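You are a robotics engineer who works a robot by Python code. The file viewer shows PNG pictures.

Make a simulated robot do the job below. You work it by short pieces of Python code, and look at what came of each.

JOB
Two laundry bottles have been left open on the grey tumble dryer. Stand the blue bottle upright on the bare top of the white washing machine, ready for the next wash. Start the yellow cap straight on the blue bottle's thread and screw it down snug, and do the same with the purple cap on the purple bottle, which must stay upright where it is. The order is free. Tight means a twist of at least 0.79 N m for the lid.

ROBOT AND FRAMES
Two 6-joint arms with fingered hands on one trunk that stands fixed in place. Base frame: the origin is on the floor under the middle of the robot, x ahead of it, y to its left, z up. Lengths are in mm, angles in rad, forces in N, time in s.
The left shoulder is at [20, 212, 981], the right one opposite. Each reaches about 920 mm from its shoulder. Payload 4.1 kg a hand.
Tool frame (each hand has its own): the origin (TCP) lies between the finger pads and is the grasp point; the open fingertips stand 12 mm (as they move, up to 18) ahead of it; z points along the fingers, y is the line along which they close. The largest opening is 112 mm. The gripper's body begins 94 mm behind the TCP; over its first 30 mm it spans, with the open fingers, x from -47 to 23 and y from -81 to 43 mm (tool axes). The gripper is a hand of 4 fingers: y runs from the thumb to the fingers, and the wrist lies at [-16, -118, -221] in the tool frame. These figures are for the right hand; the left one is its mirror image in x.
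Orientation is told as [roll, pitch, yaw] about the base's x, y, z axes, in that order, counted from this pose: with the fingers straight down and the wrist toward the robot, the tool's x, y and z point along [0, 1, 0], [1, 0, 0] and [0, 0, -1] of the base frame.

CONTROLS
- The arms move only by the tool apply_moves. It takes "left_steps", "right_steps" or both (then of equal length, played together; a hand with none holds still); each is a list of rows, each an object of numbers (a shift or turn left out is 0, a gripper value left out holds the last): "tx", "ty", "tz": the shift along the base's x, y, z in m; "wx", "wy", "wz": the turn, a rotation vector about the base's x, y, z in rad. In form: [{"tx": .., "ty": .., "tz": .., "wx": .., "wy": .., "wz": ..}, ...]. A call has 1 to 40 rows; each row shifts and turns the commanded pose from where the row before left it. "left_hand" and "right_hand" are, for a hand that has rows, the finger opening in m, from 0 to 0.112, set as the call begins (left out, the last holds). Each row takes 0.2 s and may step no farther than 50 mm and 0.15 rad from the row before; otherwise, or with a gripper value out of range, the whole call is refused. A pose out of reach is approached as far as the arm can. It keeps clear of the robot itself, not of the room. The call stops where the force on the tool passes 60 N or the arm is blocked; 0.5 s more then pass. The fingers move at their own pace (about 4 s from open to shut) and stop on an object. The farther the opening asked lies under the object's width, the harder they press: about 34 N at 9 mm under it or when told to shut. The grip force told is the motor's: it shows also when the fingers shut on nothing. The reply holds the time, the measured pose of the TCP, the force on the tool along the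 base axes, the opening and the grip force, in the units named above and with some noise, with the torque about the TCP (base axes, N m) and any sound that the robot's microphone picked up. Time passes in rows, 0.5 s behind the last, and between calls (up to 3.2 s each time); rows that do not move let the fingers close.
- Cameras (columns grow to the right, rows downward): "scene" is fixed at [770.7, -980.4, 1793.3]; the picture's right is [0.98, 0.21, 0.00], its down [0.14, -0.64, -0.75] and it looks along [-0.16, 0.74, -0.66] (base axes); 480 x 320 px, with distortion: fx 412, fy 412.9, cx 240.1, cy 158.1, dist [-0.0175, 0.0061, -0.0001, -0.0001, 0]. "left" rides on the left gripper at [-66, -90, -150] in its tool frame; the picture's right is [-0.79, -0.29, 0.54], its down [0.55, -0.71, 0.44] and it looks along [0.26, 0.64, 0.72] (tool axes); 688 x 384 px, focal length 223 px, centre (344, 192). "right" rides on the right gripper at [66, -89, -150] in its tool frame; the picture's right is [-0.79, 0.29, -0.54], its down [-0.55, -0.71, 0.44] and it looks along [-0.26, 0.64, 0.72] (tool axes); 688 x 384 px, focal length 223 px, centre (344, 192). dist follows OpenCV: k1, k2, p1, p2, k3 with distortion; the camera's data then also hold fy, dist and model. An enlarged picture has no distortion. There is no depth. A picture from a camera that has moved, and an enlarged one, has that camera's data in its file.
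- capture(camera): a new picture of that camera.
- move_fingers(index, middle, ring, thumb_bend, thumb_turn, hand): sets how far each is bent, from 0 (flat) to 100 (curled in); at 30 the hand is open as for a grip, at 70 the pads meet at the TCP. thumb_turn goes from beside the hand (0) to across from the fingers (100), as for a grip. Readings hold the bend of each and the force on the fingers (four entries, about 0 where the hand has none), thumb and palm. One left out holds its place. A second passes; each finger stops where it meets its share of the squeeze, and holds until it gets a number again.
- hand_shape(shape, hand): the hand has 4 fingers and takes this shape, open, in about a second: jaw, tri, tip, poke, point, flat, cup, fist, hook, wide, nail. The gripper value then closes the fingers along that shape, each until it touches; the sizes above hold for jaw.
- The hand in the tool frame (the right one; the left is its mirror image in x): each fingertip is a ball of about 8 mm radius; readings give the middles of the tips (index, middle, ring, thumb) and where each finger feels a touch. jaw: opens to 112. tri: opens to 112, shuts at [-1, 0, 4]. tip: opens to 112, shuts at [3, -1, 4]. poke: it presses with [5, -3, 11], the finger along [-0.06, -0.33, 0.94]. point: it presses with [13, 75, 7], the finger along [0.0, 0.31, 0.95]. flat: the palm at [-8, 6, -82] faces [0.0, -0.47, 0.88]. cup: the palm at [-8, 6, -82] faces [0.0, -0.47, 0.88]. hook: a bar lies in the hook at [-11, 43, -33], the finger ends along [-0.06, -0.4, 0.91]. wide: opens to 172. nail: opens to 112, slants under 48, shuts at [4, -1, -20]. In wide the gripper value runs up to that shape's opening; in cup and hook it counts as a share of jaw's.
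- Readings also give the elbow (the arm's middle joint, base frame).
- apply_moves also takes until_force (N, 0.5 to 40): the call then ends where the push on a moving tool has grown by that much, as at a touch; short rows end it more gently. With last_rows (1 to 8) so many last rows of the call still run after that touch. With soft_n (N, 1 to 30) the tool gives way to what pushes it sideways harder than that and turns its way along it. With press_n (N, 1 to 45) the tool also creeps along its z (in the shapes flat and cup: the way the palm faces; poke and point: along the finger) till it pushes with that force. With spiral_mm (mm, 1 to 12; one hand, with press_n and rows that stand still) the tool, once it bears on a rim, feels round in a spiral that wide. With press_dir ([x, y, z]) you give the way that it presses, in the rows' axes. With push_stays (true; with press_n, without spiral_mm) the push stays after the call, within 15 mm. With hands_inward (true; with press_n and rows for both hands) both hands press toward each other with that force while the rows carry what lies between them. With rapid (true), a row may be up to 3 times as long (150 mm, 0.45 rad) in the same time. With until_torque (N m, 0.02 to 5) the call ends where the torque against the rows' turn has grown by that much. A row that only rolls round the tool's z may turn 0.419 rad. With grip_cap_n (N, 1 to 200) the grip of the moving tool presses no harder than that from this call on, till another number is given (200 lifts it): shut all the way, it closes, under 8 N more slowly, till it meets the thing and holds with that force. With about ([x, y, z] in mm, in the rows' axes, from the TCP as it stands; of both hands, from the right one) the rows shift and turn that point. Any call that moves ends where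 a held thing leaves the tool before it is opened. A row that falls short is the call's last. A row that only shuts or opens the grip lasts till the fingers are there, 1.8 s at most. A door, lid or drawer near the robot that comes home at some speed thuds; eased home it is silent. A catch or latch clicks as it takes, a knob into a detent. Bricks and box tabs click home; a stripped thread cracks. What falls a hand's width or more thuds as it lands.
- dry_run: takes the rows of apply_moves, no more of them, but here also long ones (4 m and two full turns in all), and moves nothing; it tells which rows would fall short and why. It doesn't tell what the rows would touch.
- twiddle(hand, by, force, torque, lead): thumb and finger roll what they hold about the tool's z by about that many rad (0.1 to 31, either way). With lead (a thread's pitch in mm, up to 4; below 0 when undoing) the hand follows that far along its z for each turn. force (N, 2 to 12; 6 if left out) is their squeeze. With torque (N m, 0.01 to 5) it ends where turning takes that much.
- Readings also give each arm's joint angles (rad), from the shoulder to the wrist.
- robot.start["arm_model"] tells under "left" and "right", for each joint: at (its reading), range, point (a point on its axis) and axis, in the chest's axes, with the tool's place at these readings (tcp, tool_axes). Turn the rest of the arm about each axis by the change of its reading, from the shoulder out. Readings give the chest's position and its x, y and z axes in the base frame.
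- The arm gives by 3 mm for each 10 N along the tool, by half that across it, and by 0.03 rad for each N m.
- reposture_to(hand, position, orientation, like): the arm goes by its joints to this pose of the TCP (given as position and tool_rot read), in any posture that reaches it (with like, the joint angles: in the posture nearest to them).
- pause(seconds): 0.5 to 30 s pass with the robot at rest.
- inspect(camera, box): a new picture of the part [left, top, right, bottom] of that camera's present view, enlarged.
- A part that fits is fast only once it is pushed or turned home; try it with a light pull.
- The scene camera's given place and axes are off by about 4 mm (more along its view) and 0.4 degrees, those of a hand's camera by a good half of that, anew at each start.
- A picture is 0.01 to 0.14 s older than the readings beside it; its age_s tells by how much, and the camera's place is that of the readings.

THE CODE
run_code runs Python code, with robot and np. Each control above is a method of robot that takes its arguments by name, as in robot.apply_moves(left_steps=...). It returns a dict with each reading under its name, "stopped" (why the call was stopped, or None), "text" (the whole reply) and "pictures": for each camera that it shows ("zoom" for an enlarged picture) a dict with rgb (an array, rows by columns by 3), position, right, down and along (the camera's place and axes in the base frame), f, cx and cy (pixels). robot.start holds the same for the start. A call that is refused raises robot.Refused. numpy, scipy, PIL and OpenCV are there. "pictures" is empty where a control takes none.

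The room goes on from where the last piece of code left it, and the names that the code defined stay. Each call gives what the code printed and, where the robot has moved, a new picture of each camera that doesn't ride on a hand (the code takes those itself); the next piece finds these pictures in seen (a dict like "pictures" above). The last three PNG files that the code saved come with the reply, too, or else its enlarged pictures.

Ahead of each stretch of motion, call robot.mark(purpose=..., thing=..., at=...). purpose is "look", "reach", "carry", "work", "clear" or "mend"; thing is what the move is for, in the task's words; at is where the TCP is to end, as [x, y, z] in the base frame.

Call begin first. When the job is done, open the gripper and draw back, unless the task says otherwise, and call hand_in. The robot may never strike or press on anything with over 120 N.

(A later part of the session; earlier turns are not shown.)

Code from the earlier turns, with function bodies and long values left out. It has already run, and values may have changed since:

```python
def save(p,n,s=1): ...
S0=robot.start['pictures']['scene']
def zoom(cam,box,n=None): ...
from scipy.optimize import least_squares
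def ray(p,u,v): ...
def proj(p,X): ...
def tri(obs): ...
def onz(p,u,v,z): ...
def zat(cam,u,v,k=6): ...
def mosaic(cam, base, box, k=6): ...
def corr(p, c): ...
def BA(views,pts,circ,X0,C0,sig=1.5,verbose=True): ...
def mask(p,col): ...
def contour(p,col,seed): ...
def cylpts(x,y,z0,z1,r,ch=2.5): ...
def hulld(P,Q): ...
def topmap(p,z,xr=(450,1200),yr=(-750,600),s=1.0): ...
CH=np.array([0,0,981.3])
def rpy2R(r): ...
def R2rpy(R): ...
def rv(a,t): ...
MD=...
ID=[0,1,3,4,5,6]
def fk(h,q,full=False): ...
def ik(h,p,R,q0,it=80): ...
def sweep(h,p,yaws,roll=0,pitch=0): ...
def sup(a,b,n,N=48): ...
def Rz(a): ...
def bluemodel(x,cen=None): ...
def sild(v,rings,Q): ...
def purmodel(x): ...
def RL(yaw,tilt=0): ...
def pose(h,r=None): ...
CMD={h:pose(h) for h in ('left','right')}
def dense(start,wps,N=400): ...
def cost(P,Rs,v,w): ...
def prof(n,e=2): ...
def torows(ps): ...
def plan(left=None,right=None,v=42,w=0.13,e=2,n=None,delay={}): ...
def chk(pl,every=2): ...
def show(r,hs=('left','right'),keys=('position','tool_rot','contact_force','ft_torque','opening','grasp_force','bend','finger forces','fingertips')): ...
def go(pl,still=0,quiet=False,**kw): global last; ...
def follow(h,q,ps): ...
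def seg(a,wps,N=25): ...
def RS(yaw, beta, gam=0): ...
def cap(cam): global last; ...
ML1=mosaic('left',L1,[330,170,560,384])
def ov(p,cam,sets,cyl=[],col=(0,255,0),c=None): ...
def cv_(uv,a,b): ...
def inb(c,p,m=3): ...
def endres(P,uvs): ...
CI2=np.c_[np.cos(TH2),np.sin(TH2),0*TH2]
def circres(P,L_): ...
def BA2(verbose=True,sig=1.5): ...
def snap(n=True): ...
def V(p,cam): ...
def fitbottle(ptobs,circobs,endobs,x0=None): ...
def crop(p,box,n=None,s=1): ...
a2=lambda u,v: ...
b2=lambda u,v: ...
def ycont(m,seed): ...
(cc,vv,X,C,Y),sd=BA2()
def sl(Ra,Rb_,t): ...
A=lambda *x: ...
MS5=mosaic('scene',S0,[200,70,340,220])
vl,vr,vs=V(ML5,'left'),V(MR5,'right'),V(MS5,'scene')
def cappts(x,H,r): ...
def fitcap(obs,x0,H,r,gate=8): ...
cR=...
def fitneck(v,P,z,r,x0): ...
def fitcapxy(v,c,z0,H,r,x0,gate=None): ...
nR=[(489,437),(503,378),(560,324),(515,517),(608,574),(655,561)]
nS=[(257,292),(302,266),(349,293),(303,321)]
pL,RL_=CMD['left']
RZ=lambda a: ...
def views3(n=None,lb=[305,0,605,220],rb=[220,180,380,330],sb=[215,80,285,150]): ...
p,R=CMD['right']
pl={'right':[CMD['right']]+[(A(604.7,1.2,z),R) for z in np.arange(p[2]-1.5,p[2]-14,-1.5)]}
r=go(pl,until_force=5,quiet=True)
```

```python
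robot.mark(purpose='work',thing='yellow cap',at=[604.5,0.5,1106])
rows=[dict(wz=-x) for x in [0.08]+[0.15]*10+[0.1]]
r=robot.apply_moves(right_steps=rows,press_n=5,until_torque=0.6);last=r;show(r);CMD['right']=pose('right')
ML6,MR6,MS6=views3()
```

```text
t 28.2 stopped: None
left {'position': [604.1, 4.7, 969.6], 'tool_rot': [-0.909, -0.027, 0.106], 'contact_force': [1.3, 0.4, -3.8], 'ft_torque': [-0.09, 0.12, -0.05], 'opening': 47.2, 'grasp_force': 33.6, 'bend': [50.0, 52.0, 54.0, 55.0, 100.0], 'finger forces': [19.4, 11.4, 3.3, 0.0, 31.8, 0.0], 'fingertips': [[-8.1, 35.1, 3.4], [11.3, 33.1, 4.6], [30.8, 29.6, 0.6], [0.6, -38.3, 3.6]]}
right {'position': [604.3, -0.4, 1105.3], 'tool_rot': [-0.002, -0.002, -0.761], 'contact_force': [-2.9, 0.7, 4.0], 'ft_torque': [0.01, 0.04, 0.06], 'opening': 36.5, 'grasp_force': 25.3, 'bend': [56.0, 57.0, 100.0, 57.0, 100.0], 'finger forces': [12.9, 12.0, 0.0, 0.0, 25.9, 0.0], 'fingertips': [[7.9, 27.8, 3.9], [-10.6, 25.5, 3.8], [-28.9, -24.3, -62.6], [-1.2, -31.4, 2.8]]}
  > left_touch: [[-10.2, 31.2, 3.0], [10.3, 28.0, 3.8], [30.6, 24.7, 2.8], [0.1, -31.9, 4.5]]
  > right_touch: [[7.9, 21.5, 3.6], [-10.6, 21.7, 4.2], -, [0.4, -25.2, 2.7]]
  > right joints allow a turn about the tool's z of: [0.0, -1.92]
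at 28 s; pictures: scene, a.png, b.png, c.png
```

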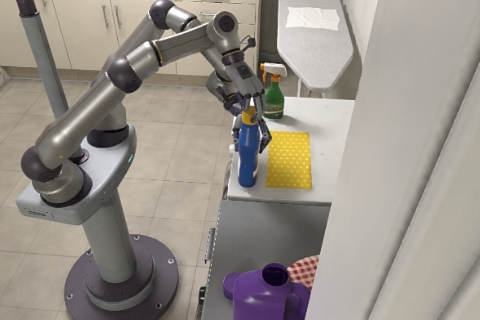

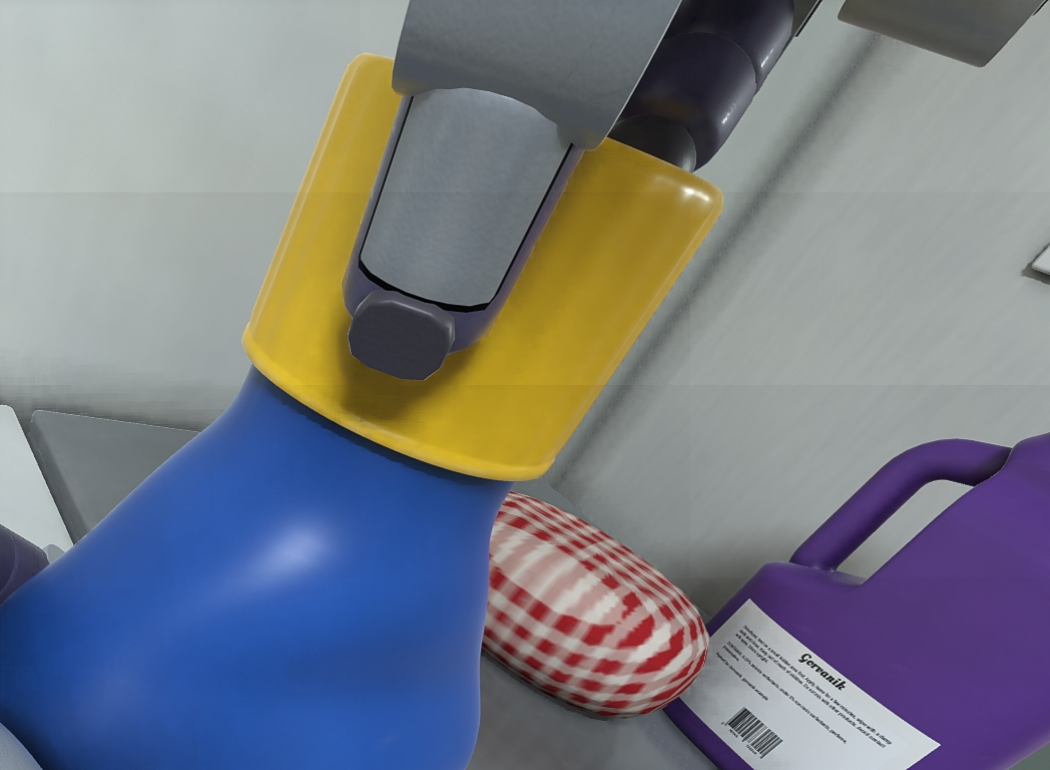

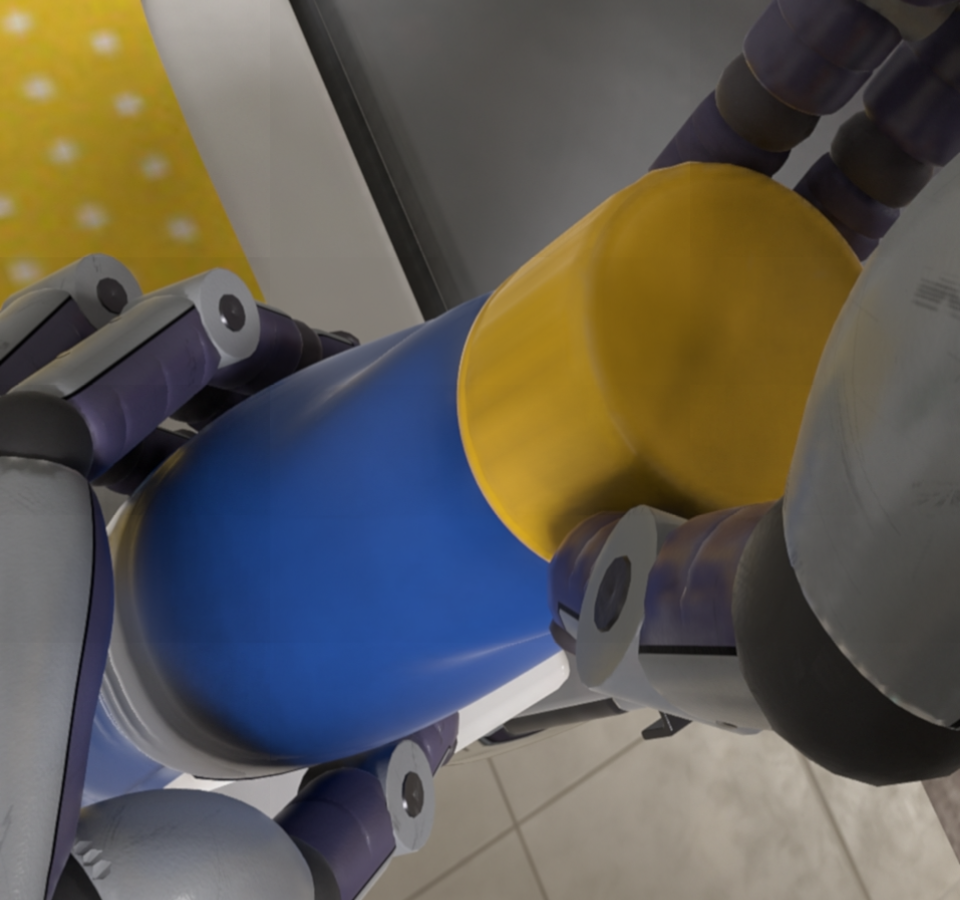

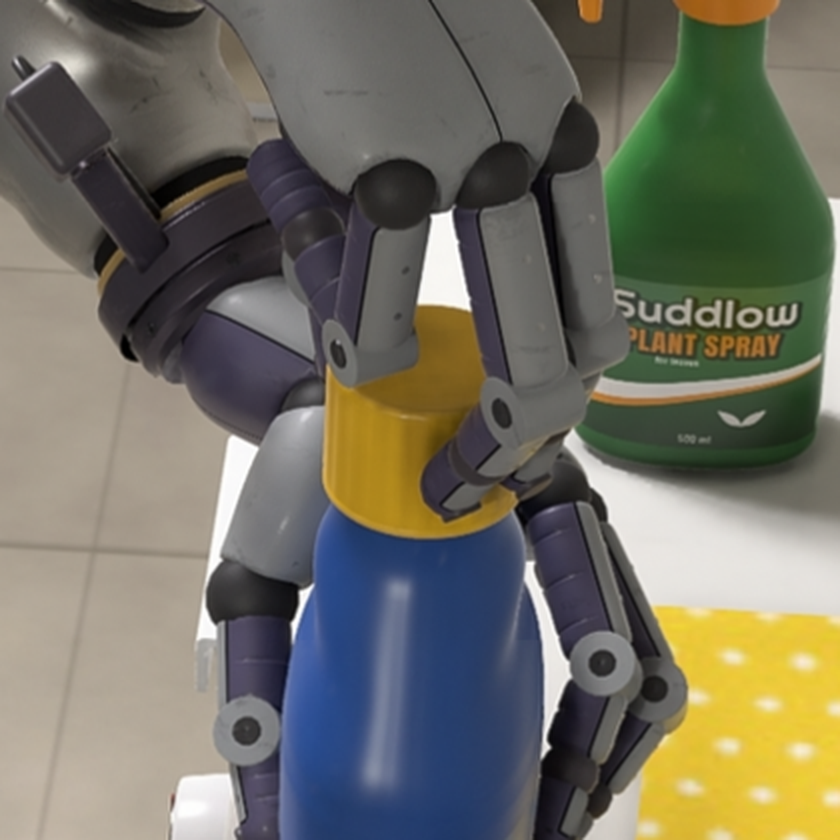

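```python
def brief(r,h='right'):
    print('t',r['time'],h[0],r[h+'_position'],r[h+'_tool_rot'],'F',r[h+'_contact_force'],'T',r[h+'_ft_torque'],'op',r[h+'_opening'],r[h+'_finger forces'],'| LF',r['left_contact_force'],'LT',r['left_ft_torque'],'|',r['stopped'],[l for l in r['text'].split('\n') if 'sound' in l or 'heard' in l])
def act(**kw):
    global last
    r=robot.apply_moves(**kw);last=r;brief(r);return r
def spin(total,step,e=1.5,shift=(0,0,0)):
    n=int(np.ceil(abs(total)/step+e*0.8));d=np.diff(prof(n,e))
    return [dict(wz=float(total*x),tx=float(shift[0]*x/1000),ty=float(shift[1]*x/1000),tz=float(shift[2]*x/1000)) if any(shift) else dict(wz=float(total*x)) for x in d]
def ystroke(tq=1.0):
    r=act(right_steps=[{}],right_hand=0.058)
    assert r['right_opening']>52
    r=act(right_steps=spin(1.0-r['right_tool_rot'][2],0.28))
    r=act(right_steps=[{}],right_hand=0.0)
    r=act(right_steps=spin(-0.76-r['right_tool_rot'][2],0.12),press_n=5,until_torque=tq)
    return r
r=ystroke(0.6);show(r,['right'])
ML6,MR6,MS6=views3()
```

```text
t 29.7 r [605.3, 0.1, 1103.6] [-0.002, -0.003, -0.761] F [-0.2, -0.4, 0.1] T [-0.03, 0.02, 0.01] op 58.2 [0.0, 0.0, 0.0, 0.1, 0.1, 0.0] | LF [-0.4, 0.7, -6.8] LT [-0.07, 0.03, -0.06] | None []
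t 31.8 r [605.6, 0.1, 1103.3] [-0.002, -0.004, 1.005] F [0.2, 0.0, 0.0] T [0.0, -0.03, -0.01] op 58.2 [0.1, 0.1, 0.0, 0.1, 0.0, 0.0] | LF [-0.7, -1.5, -6.0] LT [-0.07, -0.01, 0.01] | None []
t 33.3 r [604.3, -0.9, 1103.8] [0.003, -0.003, 1.004] F [0.6, -1.0, 0.1] T [0.1, -0.04, 0.02] op 36.6 [17.5, 14.7, 0.0, 0.0, 30.5, 0.1] | LF [0.0, 0.6, -6.6] LT [-0.03, -0.08, 0.02] | None []
t 37.0 r [603.5, -0.8, 1102.5] [0.008, 0.001, -0.76] F [-2.8, -1.8, 4.7] T [0.03, 0.04, 0.07] op 35.8 [17.1, 15.2, 0.0, 0.0, 32.1, 0.1] | LF [3.9, 1.6, -6.3] LT [-0.1, 0.08, -0.01] | None []
t 37.0 stopped: None
right {'position': [603.5, -0.8, 1102.5], 'tool_rot': [0.008, 0.001, -0.76], 'contact_force': [-2.8, -1.8, 4.7], 'ft_torque': [0.03, 0.04, 0.07], 'opening': 35.8, 'grasp_force': 33.7, 'bend': [56.0, 57.0, 100.0, 55.0, 100.0], 'finger forces': [17.1, 15.2, 0.0, 0.0, 32.1, 0.1], 'fingertips': [[8.9, 27.4, 4.0], [-11.0, 25.8, 4.1], [-27.8, -24.2, -62.9], [0.4, -29.5, 3.2]]}
  > left_touch: [[-9.9, 31.2, 2.7], [10.4, 27.8, 3.6], [30.7, 24.4, 2.3], [-1.3, -31.3, 4.7]]
  > right_touch: [[6.8, 23.2, 3.9], [-8.1, 21.9, 4.3], -, [0.8, -25.0, 2.5]]
  > right joints allow a turn about the tool's z of: [0.0, -1.92]
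at 37 s; pictures: scene, a.png, b.png, c.png
```

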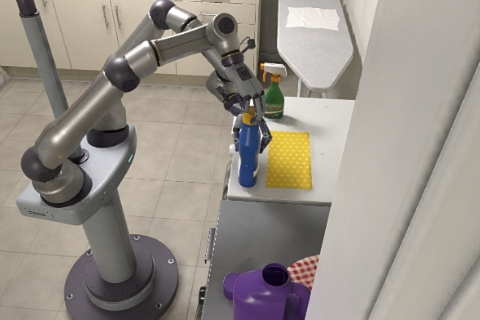

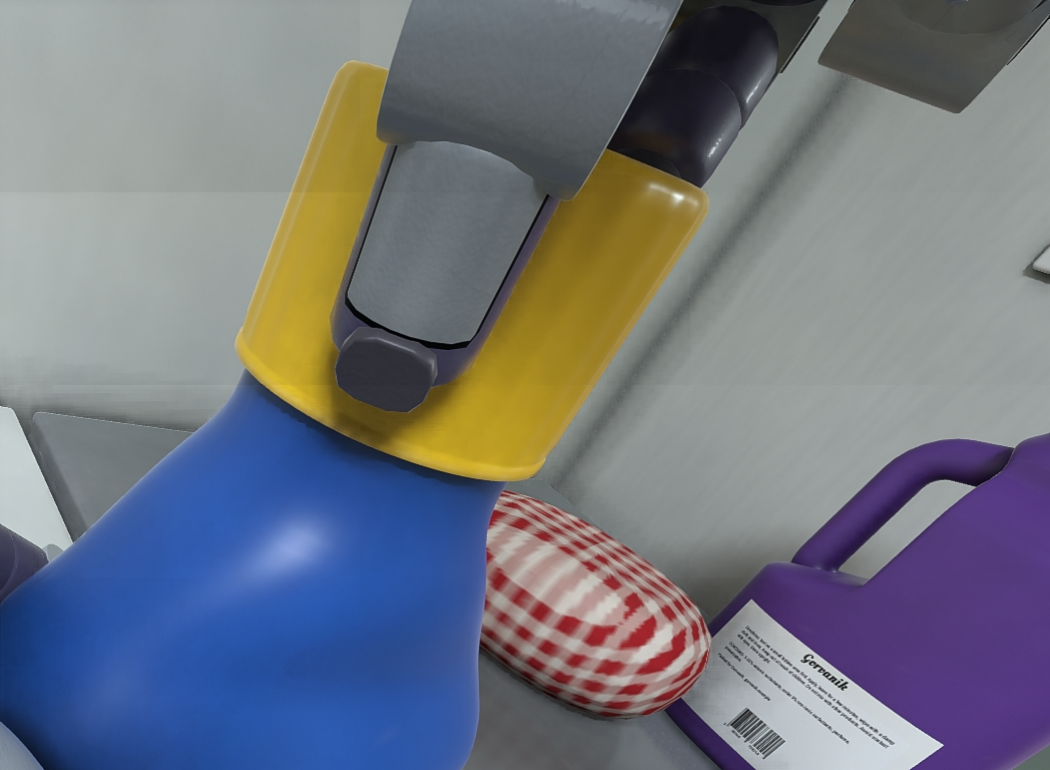

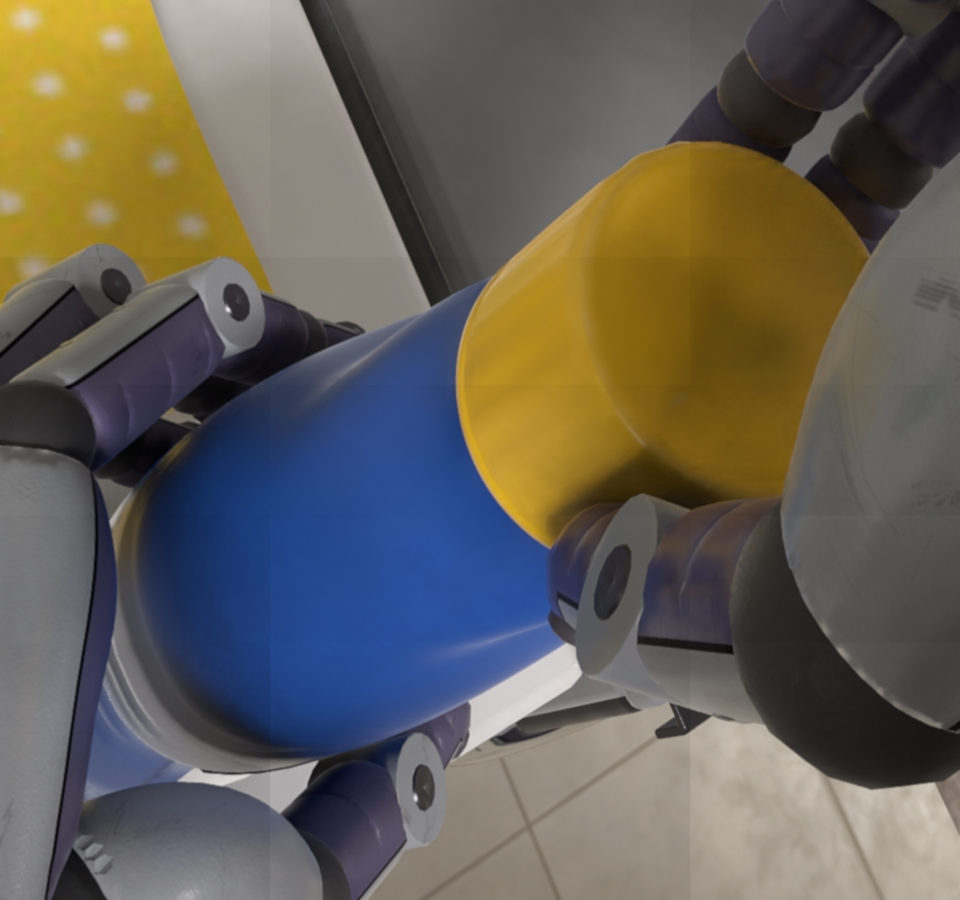

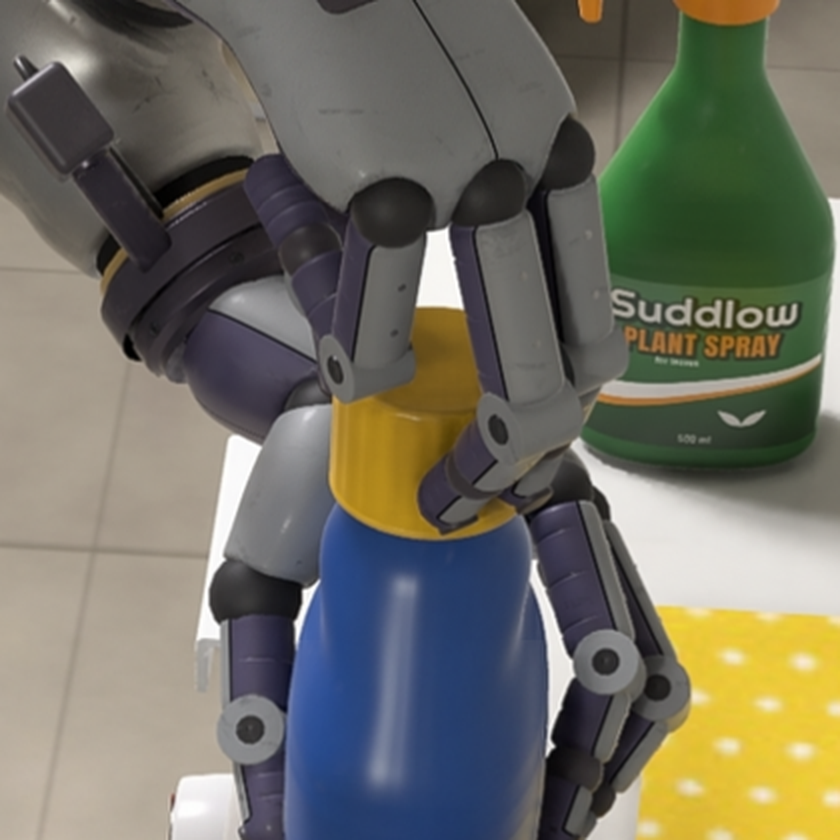

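```python
def ystroke(tq=0.3,ldz=0,up=2.0):
    kw=dict(left_steps=[{},dict(tz=ldz/1000)]) if ldz else {}
    r=act(right_steps=[{},dict(tz=up/1000)],right_hand=0.056,**kw)
    assert r['right_opening']>52
    r=act(right_steps=spin(1.0-r['right_tool_rot'][2],0.28))
    r=act(right_steps=[{}],right_hand=0.0)
    r=act(right_steps=spin(-0.76-r['right_tool_rot'][2],0.1),press_n=5,until_torque=tq)
    return r
r=ystroke(0.3,-2.0,3.5);show(r,['right'])
ML6,MR6,MS6=views3()
```

```text
t 38.8 r [604.6, -0.2, 1103.3] [0.005, -0.002, -0.76] F [-0.2, 0.0, -0.1] T [0.01, 0.0, -0.02] op 56.7 [0.0, 0.0, 0.0, 0.0, 0.0, 0.0] | LF [-0.5, -0.8, -1.8] LT [-0.03, -0.02, -0.02] | None []
t 40.9 r [604.2, -1.3, 1103.2] [0.001, -0.002, 0.998] F [0.0, 0.5, -0.9] T [0.01, 0.04, 0.0] op 56.7 [0.1, 0.0, 0.0, 0.1, 0.1, 0.0] | LF [-1.5, 0.8, -1.3] LT [-0.07, -0.01, -0.03] | None []
t 42.4 r [603.9, -0.9, 1103.3] [0.0, 0.0, 0.994] F [-0.4, 0.0, -0.4] T [-0.02, 0.03, -0.03] op 37.1 [17.9, 16.7, 0.1, 0.0, 33.2, 0.0] | LF [-0.4, -0.9, -1.4] LT [-0.05, 0.0, -0.01] | None []
t 45.6 r [602.9, 1.9, 1102.3] [0.009, -0.004, -0.1] F [-2.2, 0.2, 1.3] T [0.0, 0.07, 0.25] op 35.4 [17.7, 15.3, 0.0, 0.1, 32.4, 0.0] | LF [0.9, 0.5, -3.9] LT [-0.12, 0.07, -0.27] | stopped in row 13 (right hand): the torque grew by the amount asked; the commanded pose is now the measured one []
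t 45.6 stopped: stopped in row 13 (right hand): the torque grew by the amount asked; the commanded pose is now the measured one
right {'position': [602.9, 1.9, 1102.3], 'tool_rot': [0.009, -0.004, -0.1], 'contact_force': [-2.2, 0.2, 1.3], 'ft_torque': [0.0, 0.07, 0.25], 'opening': 35.4, 'grasp_force': 33.5, 'bend': [56.0, 56.0, 100.0, 58.0, 100.0], 'finger forces': [17.7, 15.3, 0.0, 0.1, 32.4, 0.0], 'fingertips': [[7.7, 27.2, 4.0], [-11.0, 26.5, 3.9], [-28.3, -24.3, -63.4], [-4.9, -30.4, 2.2]]}
  > left_touch: [[-9.3, 31.0, 3.0], [10.0, 27.9, 3.3], [31.0, 24.3, 1.5], [0.6, -32.1, 3.5]]
  > right_touch: [[7.1, 22.8, 4.4], [-9.5, 23.4, 3.4], -, [-5.1, -25.4, 3.1]]
  > right joints allow a turn about the tool's z of: [0.698, -1.222]
  > stopped in row 13 (right hand): the torque grew by the amount asked; the commanded pose is now the measured one
at 46 s; pictures: scene, a.png, b.png, c.png
```

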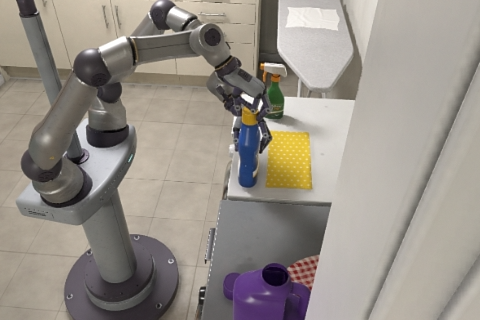

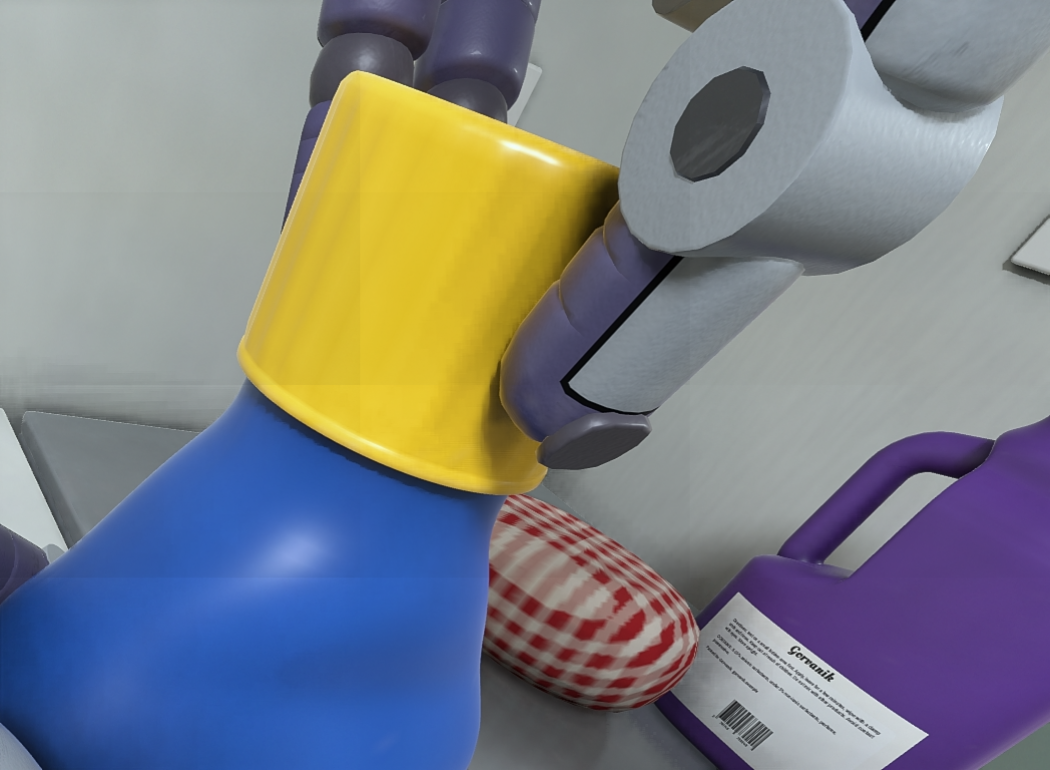

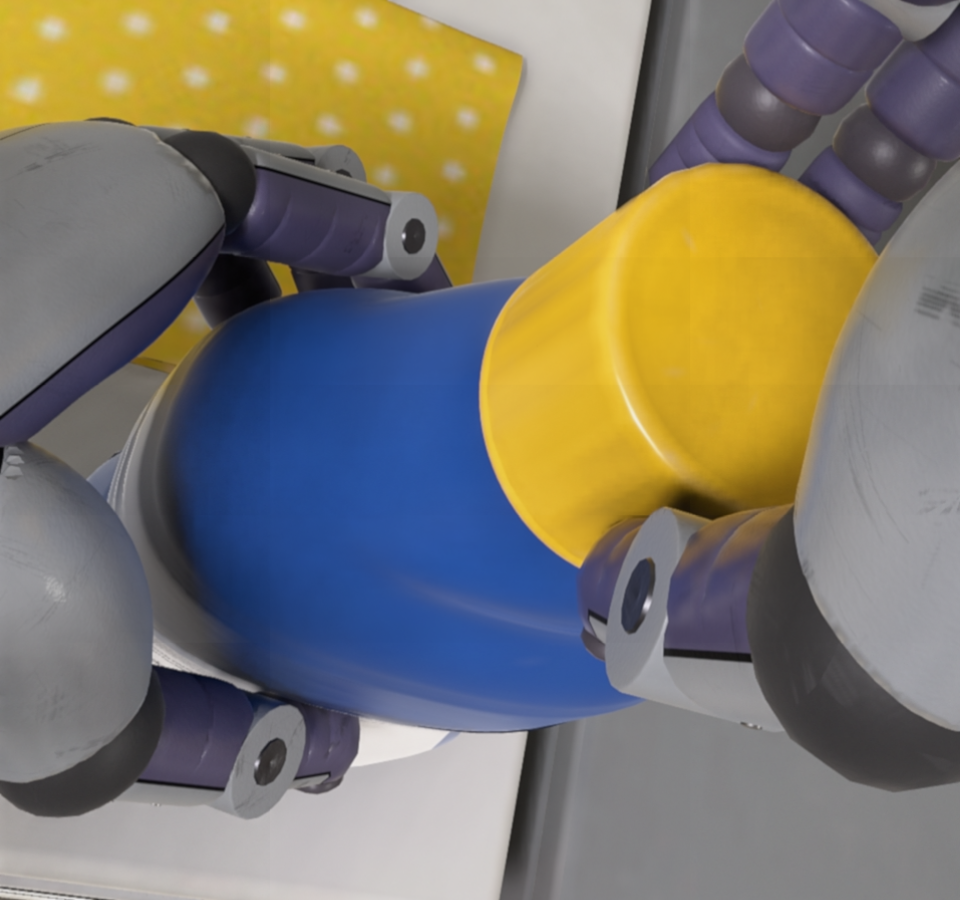

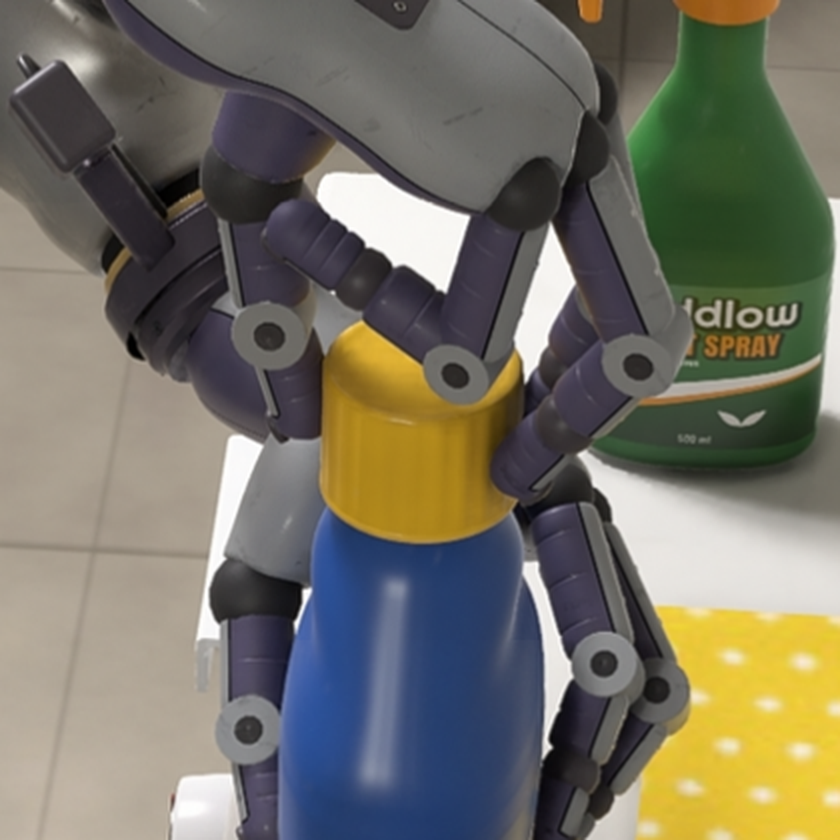

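```python
r=act(right_steps=[dict(wz=-0.04)]*8,until_torque=0.75);show(r)
ML6,MR6,MS6=views3()
```

```text
t 49.1 r [602.8, 1.9, 1101.8] [0.008, 0.001, -0.401] F [-3.2, 0.0, -0.3] T [0.06, -0.1, 0.96] op 34.7 [21.6, 12.3, 0.0, 0.1, 33.0, 0.0] | LF [1.9, 1.0, -2.2] LT [-0.02, 0.17, -0.92] | None []
t 49.1 stopped: None
left {'position': [602.6, 4.0, 969.8], 'tool_rot': [-0.909, -0.028, 0.071], 'contact_force': [1.9, 1.0, -2.2], 'ft_torque': [-0.02, 0.17, -0.92], 'opening': 47.8, 'grasp_force': 33.9, 'bend': [50.0, 51.0, 53.0, 57.0, 100.0], 'finger forces': [20.3, 12.0, 4.0, 0.1, 34.1, 0.0], 'fingertips': [[-8.1, 35.1, 3.4], [9.8, 33.9, 4.0], [31.0, 32.1, 1.7], [1.1, -37.0, 2.9]]}
right {'position': [602.8, 1.9, 1101.8], 'tool_rot': [0.008, 0.001, -0.401], 'contact_force': [-3.2, 0.0, -0.3], 'ft_torque': [0.06, -0.1, 0.96], 'opening': 34.7, 'grasp_force': 33.8, 'bend': [56.0, 56.0, 100.0, 58.0, 100.0], 'finger forces': [21.6, 12.3, 0.0, 0.1, 33.0, 0.0], 'fingertips': [[7.7, 27.2, 4.0], [-11.0, 26.5, 3.9], [-28.3, -24.3, -63.4], [-2.8, -30.2, 3.4]]}
  > left_touch: [[-9.0, 30.5, 2.6], [10.3, 29.1, 4.2], [30.9, 26.3, 1.2], [1.0, -32.1, 4.5]]
  > right_touch: [[6.1, 22.7, 4.2], [-9.1, 22.9, 4.5], -, [-3.5, -25.3, 3.3]]
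  > right joints allow a turn about the tool's z of: [0.349, -1.571]
at 49 s; pictures: scene, a.png, b.png, c.png
```

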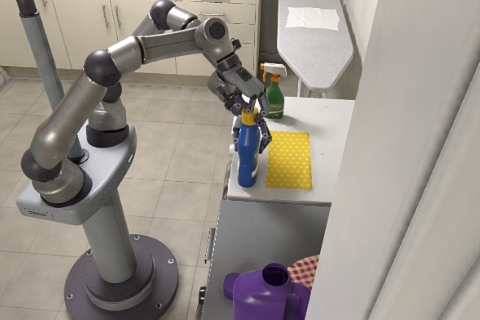

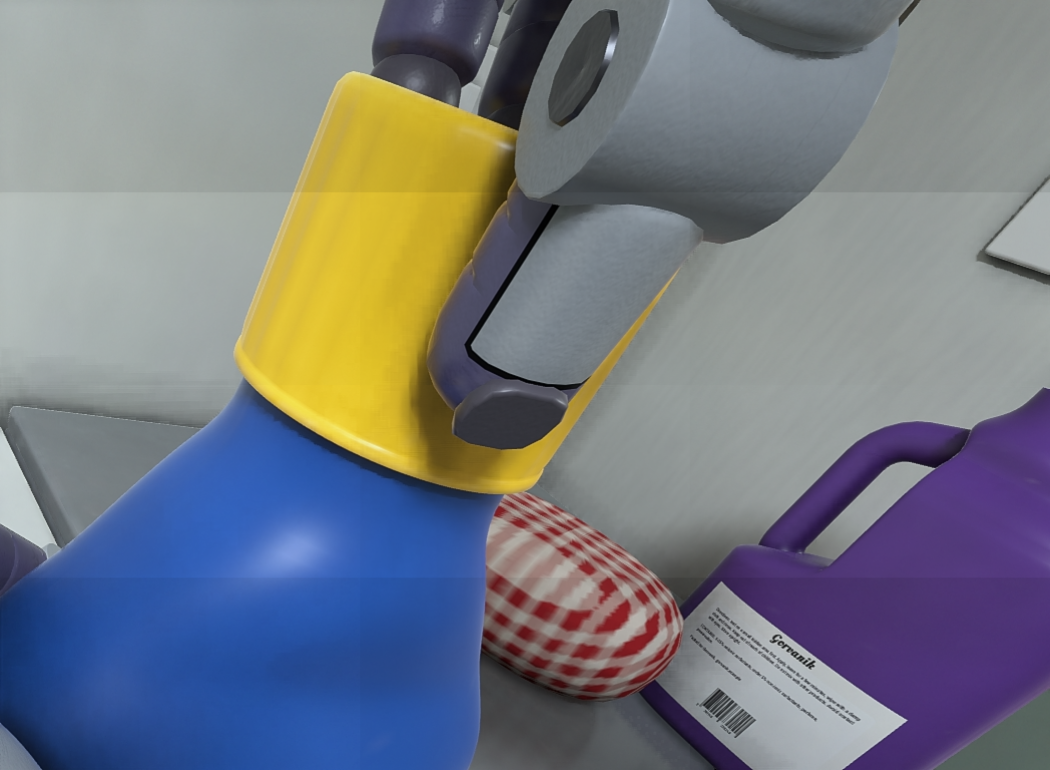

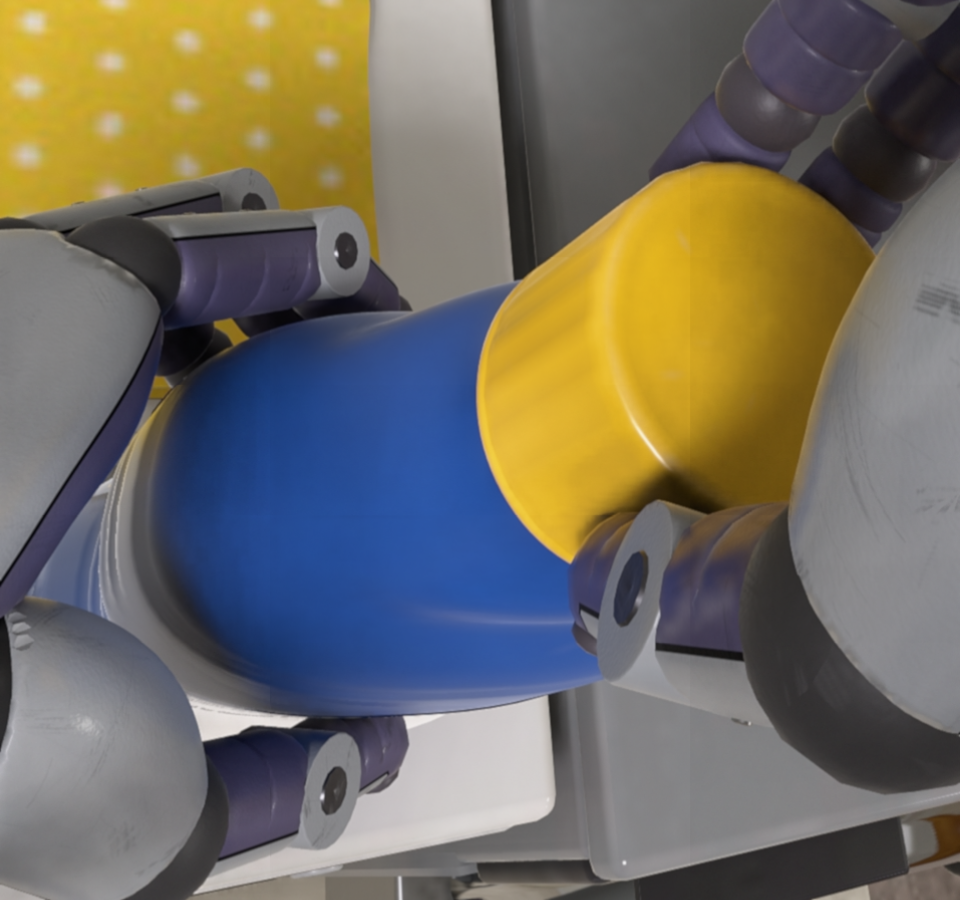

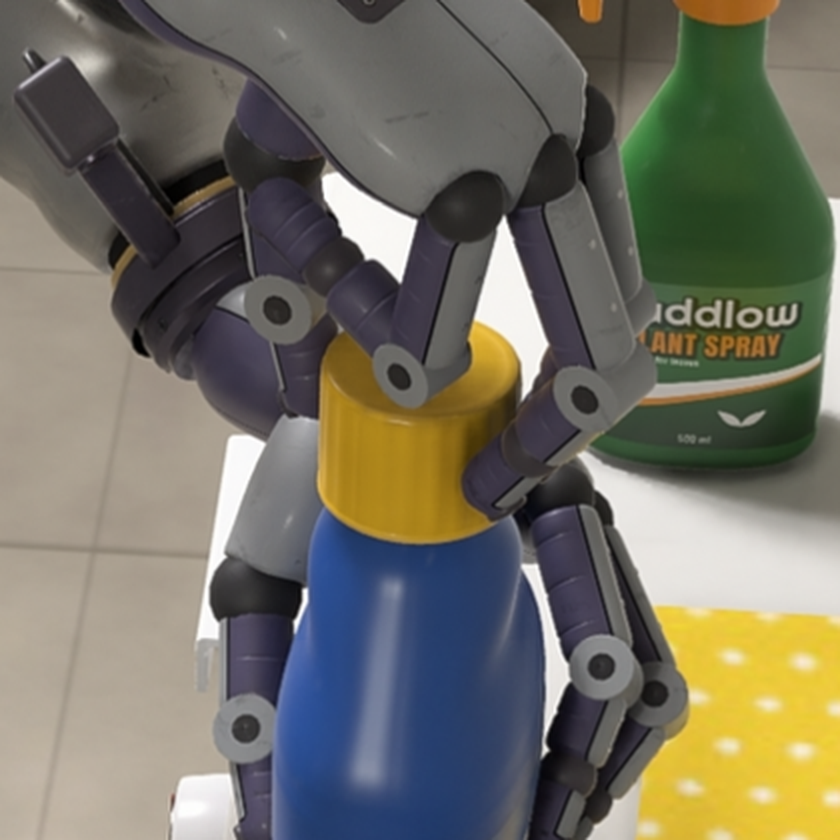

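```python
r=act(right_steps=[dict(wz=-0.02)]*2)
# ring knuckle in the tool frame, from the scene pictures of the strokes
obs=[]
vs=V(MS6,'scene')
for p,rp,uv in (((602.8,1.9,1101.8),(0.008,0.001,-0.401),(400,376)),((602.9,1.9,1102.3),(0.009,-0.004,-0.1),(455,374)),((603.5,-0.8,1102.5),(0.008,0.001,-0.76),(335,368)),((603.8,-1.1,1107.8),(0.002,-0.003,0.916),(603,301))):
    R=rpy2R(rp);q=dict(vs);q['position']=R.T@(vs['position']-np.array(p))
    for k in('right','down','along'): q[k]=R.T@vs[k]
    obs.append((q,uv[0]/2,uv[1]/2))
print('ring knuckle disc',tri(obs))
PN=C['pn'][:3].copy();PC=Y['pc'][:3].copy();print(PN,PC)
def maxreach(h,p,R,q0):
    # spare reach in mm along the shoulder->wrist line
    sh=MD[h]['pt'][1]+CH;w=p+R@A(-16.5 if h=='right' else 16.5,-118.2,-221.4)
    return 669.3-np.linalg.norm(w-sh)
for beta in (0.9,0.95,1.0,1.05,1.1):
    for z in (1168,1124):
        ys=np.arange(-2.4,-0.4,0.02);m=np.array([maxreach('right',A(PN[0],PN[1],z)-3*A(-np.sin(y),np.cos(y),0),RS(y,beta),None) for y in ys])
        ok=ys[m>6];print(beta,z,'max spare',m.max().round(1),ok[[0,-1]] if len(ok) else None)
for beta in (0.95,):
  for y in np.arange(-2.1,-0.5,0.2):
    sols=[]
    for q0 in ([0.1,0.8,0,1.5,-1.5,0.6,2.0],[0.1,0.8,0,1.5,1.5,-0.6,-1.0],[0.1,0.8,0,1.5,1.5,0.6,-1.0],[0.1,0.8,0,1.5,-1.5,-0.6,2.0]):
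        q,ep,er=ik('right',PC+[0,0,30],RS(y,beta),np.array(q0),200)
        if ep<0.3 and er<.002 and not any(np.allclose(q,s,atol=.05) for s in sols): sols.append(q)
    print(round(y,1),[s[ID].round(2).tolist() for s in sols])
```

```text
t 50.0 r [603.0, 2.2, 1101.8] [0.007, 0.0, -0.438] F [-1.8, -1.3, -0.4] T [0.02, 0.0, 1.03] op 34.7 [21.7, 12.4, 0.0, 0.0, 32.9, 0.0] | LF [2.2, 1.4, -2.4] LT [-0.03, 0.08, -1.0] | None []
ring knuckle disc (array([-39.729,  19.791, -40.206]), [0.2, 0.4, 0.2, 0.3])
[ 755.157 -517.869 1102.342] [ 652.486 -420.362  848.669]
0.9 1168 max spare 15.1 [-1.66 -1.14]
0.9 1124 max spare 34.9 [-1.86 -0.94]
0.95 1168 max spare 24.0 [-1.76 -1.06]
0.95 1124 max spare 43.4 [-1.92 -0.9 ]
1.0 1168 max spare 32.6 [-1.86 -1.  ]
1.0 1124 max spare 51.6 [-1.98 -0.86]
1.05 1168 max spare 41.0 [-1.92 -0.96]
1.05 1124 max spare 59.5 [-2.04 -0.84]
1.1 1168 max spare 49.0 [-1.98 -0.92]
1.1 1124 max spare 67.1 [-2.08 -0.8 ]
-2.1 [[0.01, 0.91, 1.29, 1.53, -1.27, 0.1]]
-1.9 [[0.03, 0.82, 1.47, 1.38, -1.1, 0.15]]
-1.7 [[0.08, 0.75, 1.61, 1.19, -0.94, 0.2]]
-1.5 [[0.13, 0.69, 1.71, 0.97, -0.79, 0.27]]
-1.3 [[0.2, 0.65, 1.78, 0.68, -0.64, 0.39]]
-1.1 [[0.27, 0.62, 1.82, 0.3, -0.53, 0.6]]
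-0.9 [[0.56, 0.64, 1.61, 2.22, 0.37, -1.61], [0.35, 0.62, 1.85, -0.2, -0.48, 0.92]]
-0.7 [[0.46, 0.64, 1.83, -0.78, -0.5, 1.29], [0.54, 0.67, 1.41, 1.51, 0.42, -0.97]]
at 50 s; pictures: scene
```

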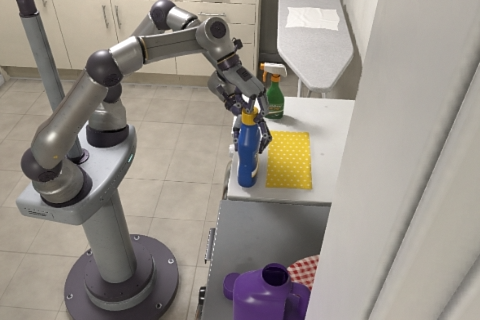

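```python
poses=[((602.8,1.9,1101.8),(0.008,0.001,-0.401)),((602.9,1.9,1102.3),(0.009,-0.004,-0.1)),((603.5,-0.8,1102.5),(0.008,0.001,-0.76)),((603.8,-1.1,1107.8),(0.002,-0.003,0.916))]
def intool(uvs):
    obs=[]
    for (p,rp),uv in zip(poses,uvs):
        if uv is None: continue
        R=rpy2R(rp);q=dict(vs);q['position']=R.T@(vs['position']-np.array(p))
        for k in('right','down','along'): q[k]=R.T@vs[k]
        obs.append((q,uv[0]/2,uv[1]/2))
    return tri(obs)
print('middle PIP disc',intool([(580,397),(635,367),(497,428),(660,215)]))
print('middle MCP',intool([(550,168),(580,145),(488,194),None]))
print('ring MCP',intool([(470,205),(525,195),(392,214),None]))
print('thumb IP',intool([(277,308),(265,335),None,(337,402)]))
# index PIP at bend 44 from the left camera at the first stop (disc plane x=+21)
R=rpy2R([-0.008,0.002,-0.302]);p=A(636.1,-328.6,941.2);v=V(ML1,'left')
for nm,uv,xx in (('index PIP',(704,733),21),('index MCP',(955,725),14),('ring PIP',(836,915),-21),('index tip',(575,862),10)):
    o,d=ray(v,*uv);o=R.T@(o-p);d=R.T@d;print(nm,o+d*(xx-o[0])/d[0])
rg=MD['right']['rg'].copy();MD['right']['rg'][6]=[-4,4];MD['right']['rg'][4]=[-4,4]
for beta,gam in ((0.92,0),(1.0,0),(0.92,0.12),(0.92,-0.12)):
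    print(beta,gam,'y axis',RS(0,beta,gam)[:,1],'wrist h',(RS(0,beta,gam)@A(-16.5,-118,-221))[2])
    q=np.array([0.1,0.8,0,1.5,-1.5,1.0,2.8])
    for y in np.arange(-2.4,-1.2,0.2):
        q,ep,er=ik('right',PC+[0,0,30],RS(y,beta,gam),q,200);print('  ',round(y,1),q[ID].round(2),round(ep,1))
MD['right']['rg']=rg
```

```text
middle PIP disc (array([-20.144,  57.462, -38.284]), [0.5, 0.2, 0.6, 0.3])
middle MCP (array([-11.804,  39.953, -89.634]), [0.9, 0.6, 1.1])
ring MCP (array([-33.537,  32.955, -88.236]), [0.8, 0.4, 1.0])
thumb IP (array([ -9.864, -36.445, -19.896]), [0.5, 0.4, 0.2])
index PIP [ 21.     53.11  -39.612]
index MCP [ 14.     34.805 -85.917]
ring PIP [-21.     30.043 -37.798]
index tip [10.    46.957  4.654]
0.92 0 y axis [1. 0. 0.] wrist h 120.75882788760524
   -2.4 [-0.04  1.02  1.41 -1.43  1.49  3.58] 0.0
   -2.2 [-0.    0.91  1.66 -1.62  1.35  3.64] 0.0
   -2.0 [ 0.06  0.82  1.84 -1.85  1.23  3.68] 0.0
   -1.8 [ 0.15  0.74  1.96 -2.11  1.11  3.71] 0.0
   -1.6 [ 0.26  0.68  2.02 -2.4   0.98  3.73] 0.0
   -1.4 [ 0.38  0.64  2.01 -2.71  0.82  3.77] 0.0
1.0 0 y axis [1. 0. 0.] wrist h 105.5225383475286
   -2.4 [-0.03  1.03  1.45 -1.49  1.51  3.68] 0.0
   -2.2 [ 0.01  0.92  1.7  -1.69  1.38  3.75] 0.0
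   -2.0 [ 0.08  0.83  1.87 -1.93  1.27  3.8 ] 0.0
   -1.8 [ 0.17  0.76  1.99 -2.21  1.17  3.83] 0.0
   -1.6 [ 0.29  0.7   2.04 -2.5   1.04  3.85] 0.0
   -1.4 [ 0.41  0.66  2.02 -2.82  0.88  3.89] 0.0
0.92 0.12 y axis [ 0.993  0.    -0.12 ] wrist h 134.01644764249767
   -2.4 [-0.03  0.97  1.48 -1.42  1.39  3.66] 0.0
   -2.2 [ 0.01  0.86  1.7  -1.61  1.25  3.7 ] 0.0
   -2.0 [ 0.08  0.77  1.86 -1.85  1.12  3.73] 0.0
   -1.8 [ 0.17  0.7   1.97 -2.11  0.99  3.75] 0.0
   -1.6 [ 0.28  0.65  2.01 -2.39  0.85  3.77] 0.0
   -1.4 [ 0.4   0.61  1.98 -2.7   0.67  3.82] 0.0
0.92 -0.12 y axis [0.993 0.    0.12 ] wrist h 105.7643667223127
   -2.4 [-0.04  1.08  1.34 -1.45  1.58  3.49] 0.0
   -2.2 [-0.01  0.96  1.62 -1.63  1.44  3.57] 0.0
   -2.0 [ 0.05  0.86  1.82 -1.86  1.33  3.63] 0.0
   -1.8 [ 0.14  0.78  1.95 -2.12  1.23  3.66] 0.0
   -1.6 [ 0.25  0.72  2.03 -2.41  1.11  3.69] 0.0
   -1.4 [ 0.37  0.67  2.03 -2.72  0.96  3.72] 0.0
at 50 s; pictures: none, as the robot has not moved
```

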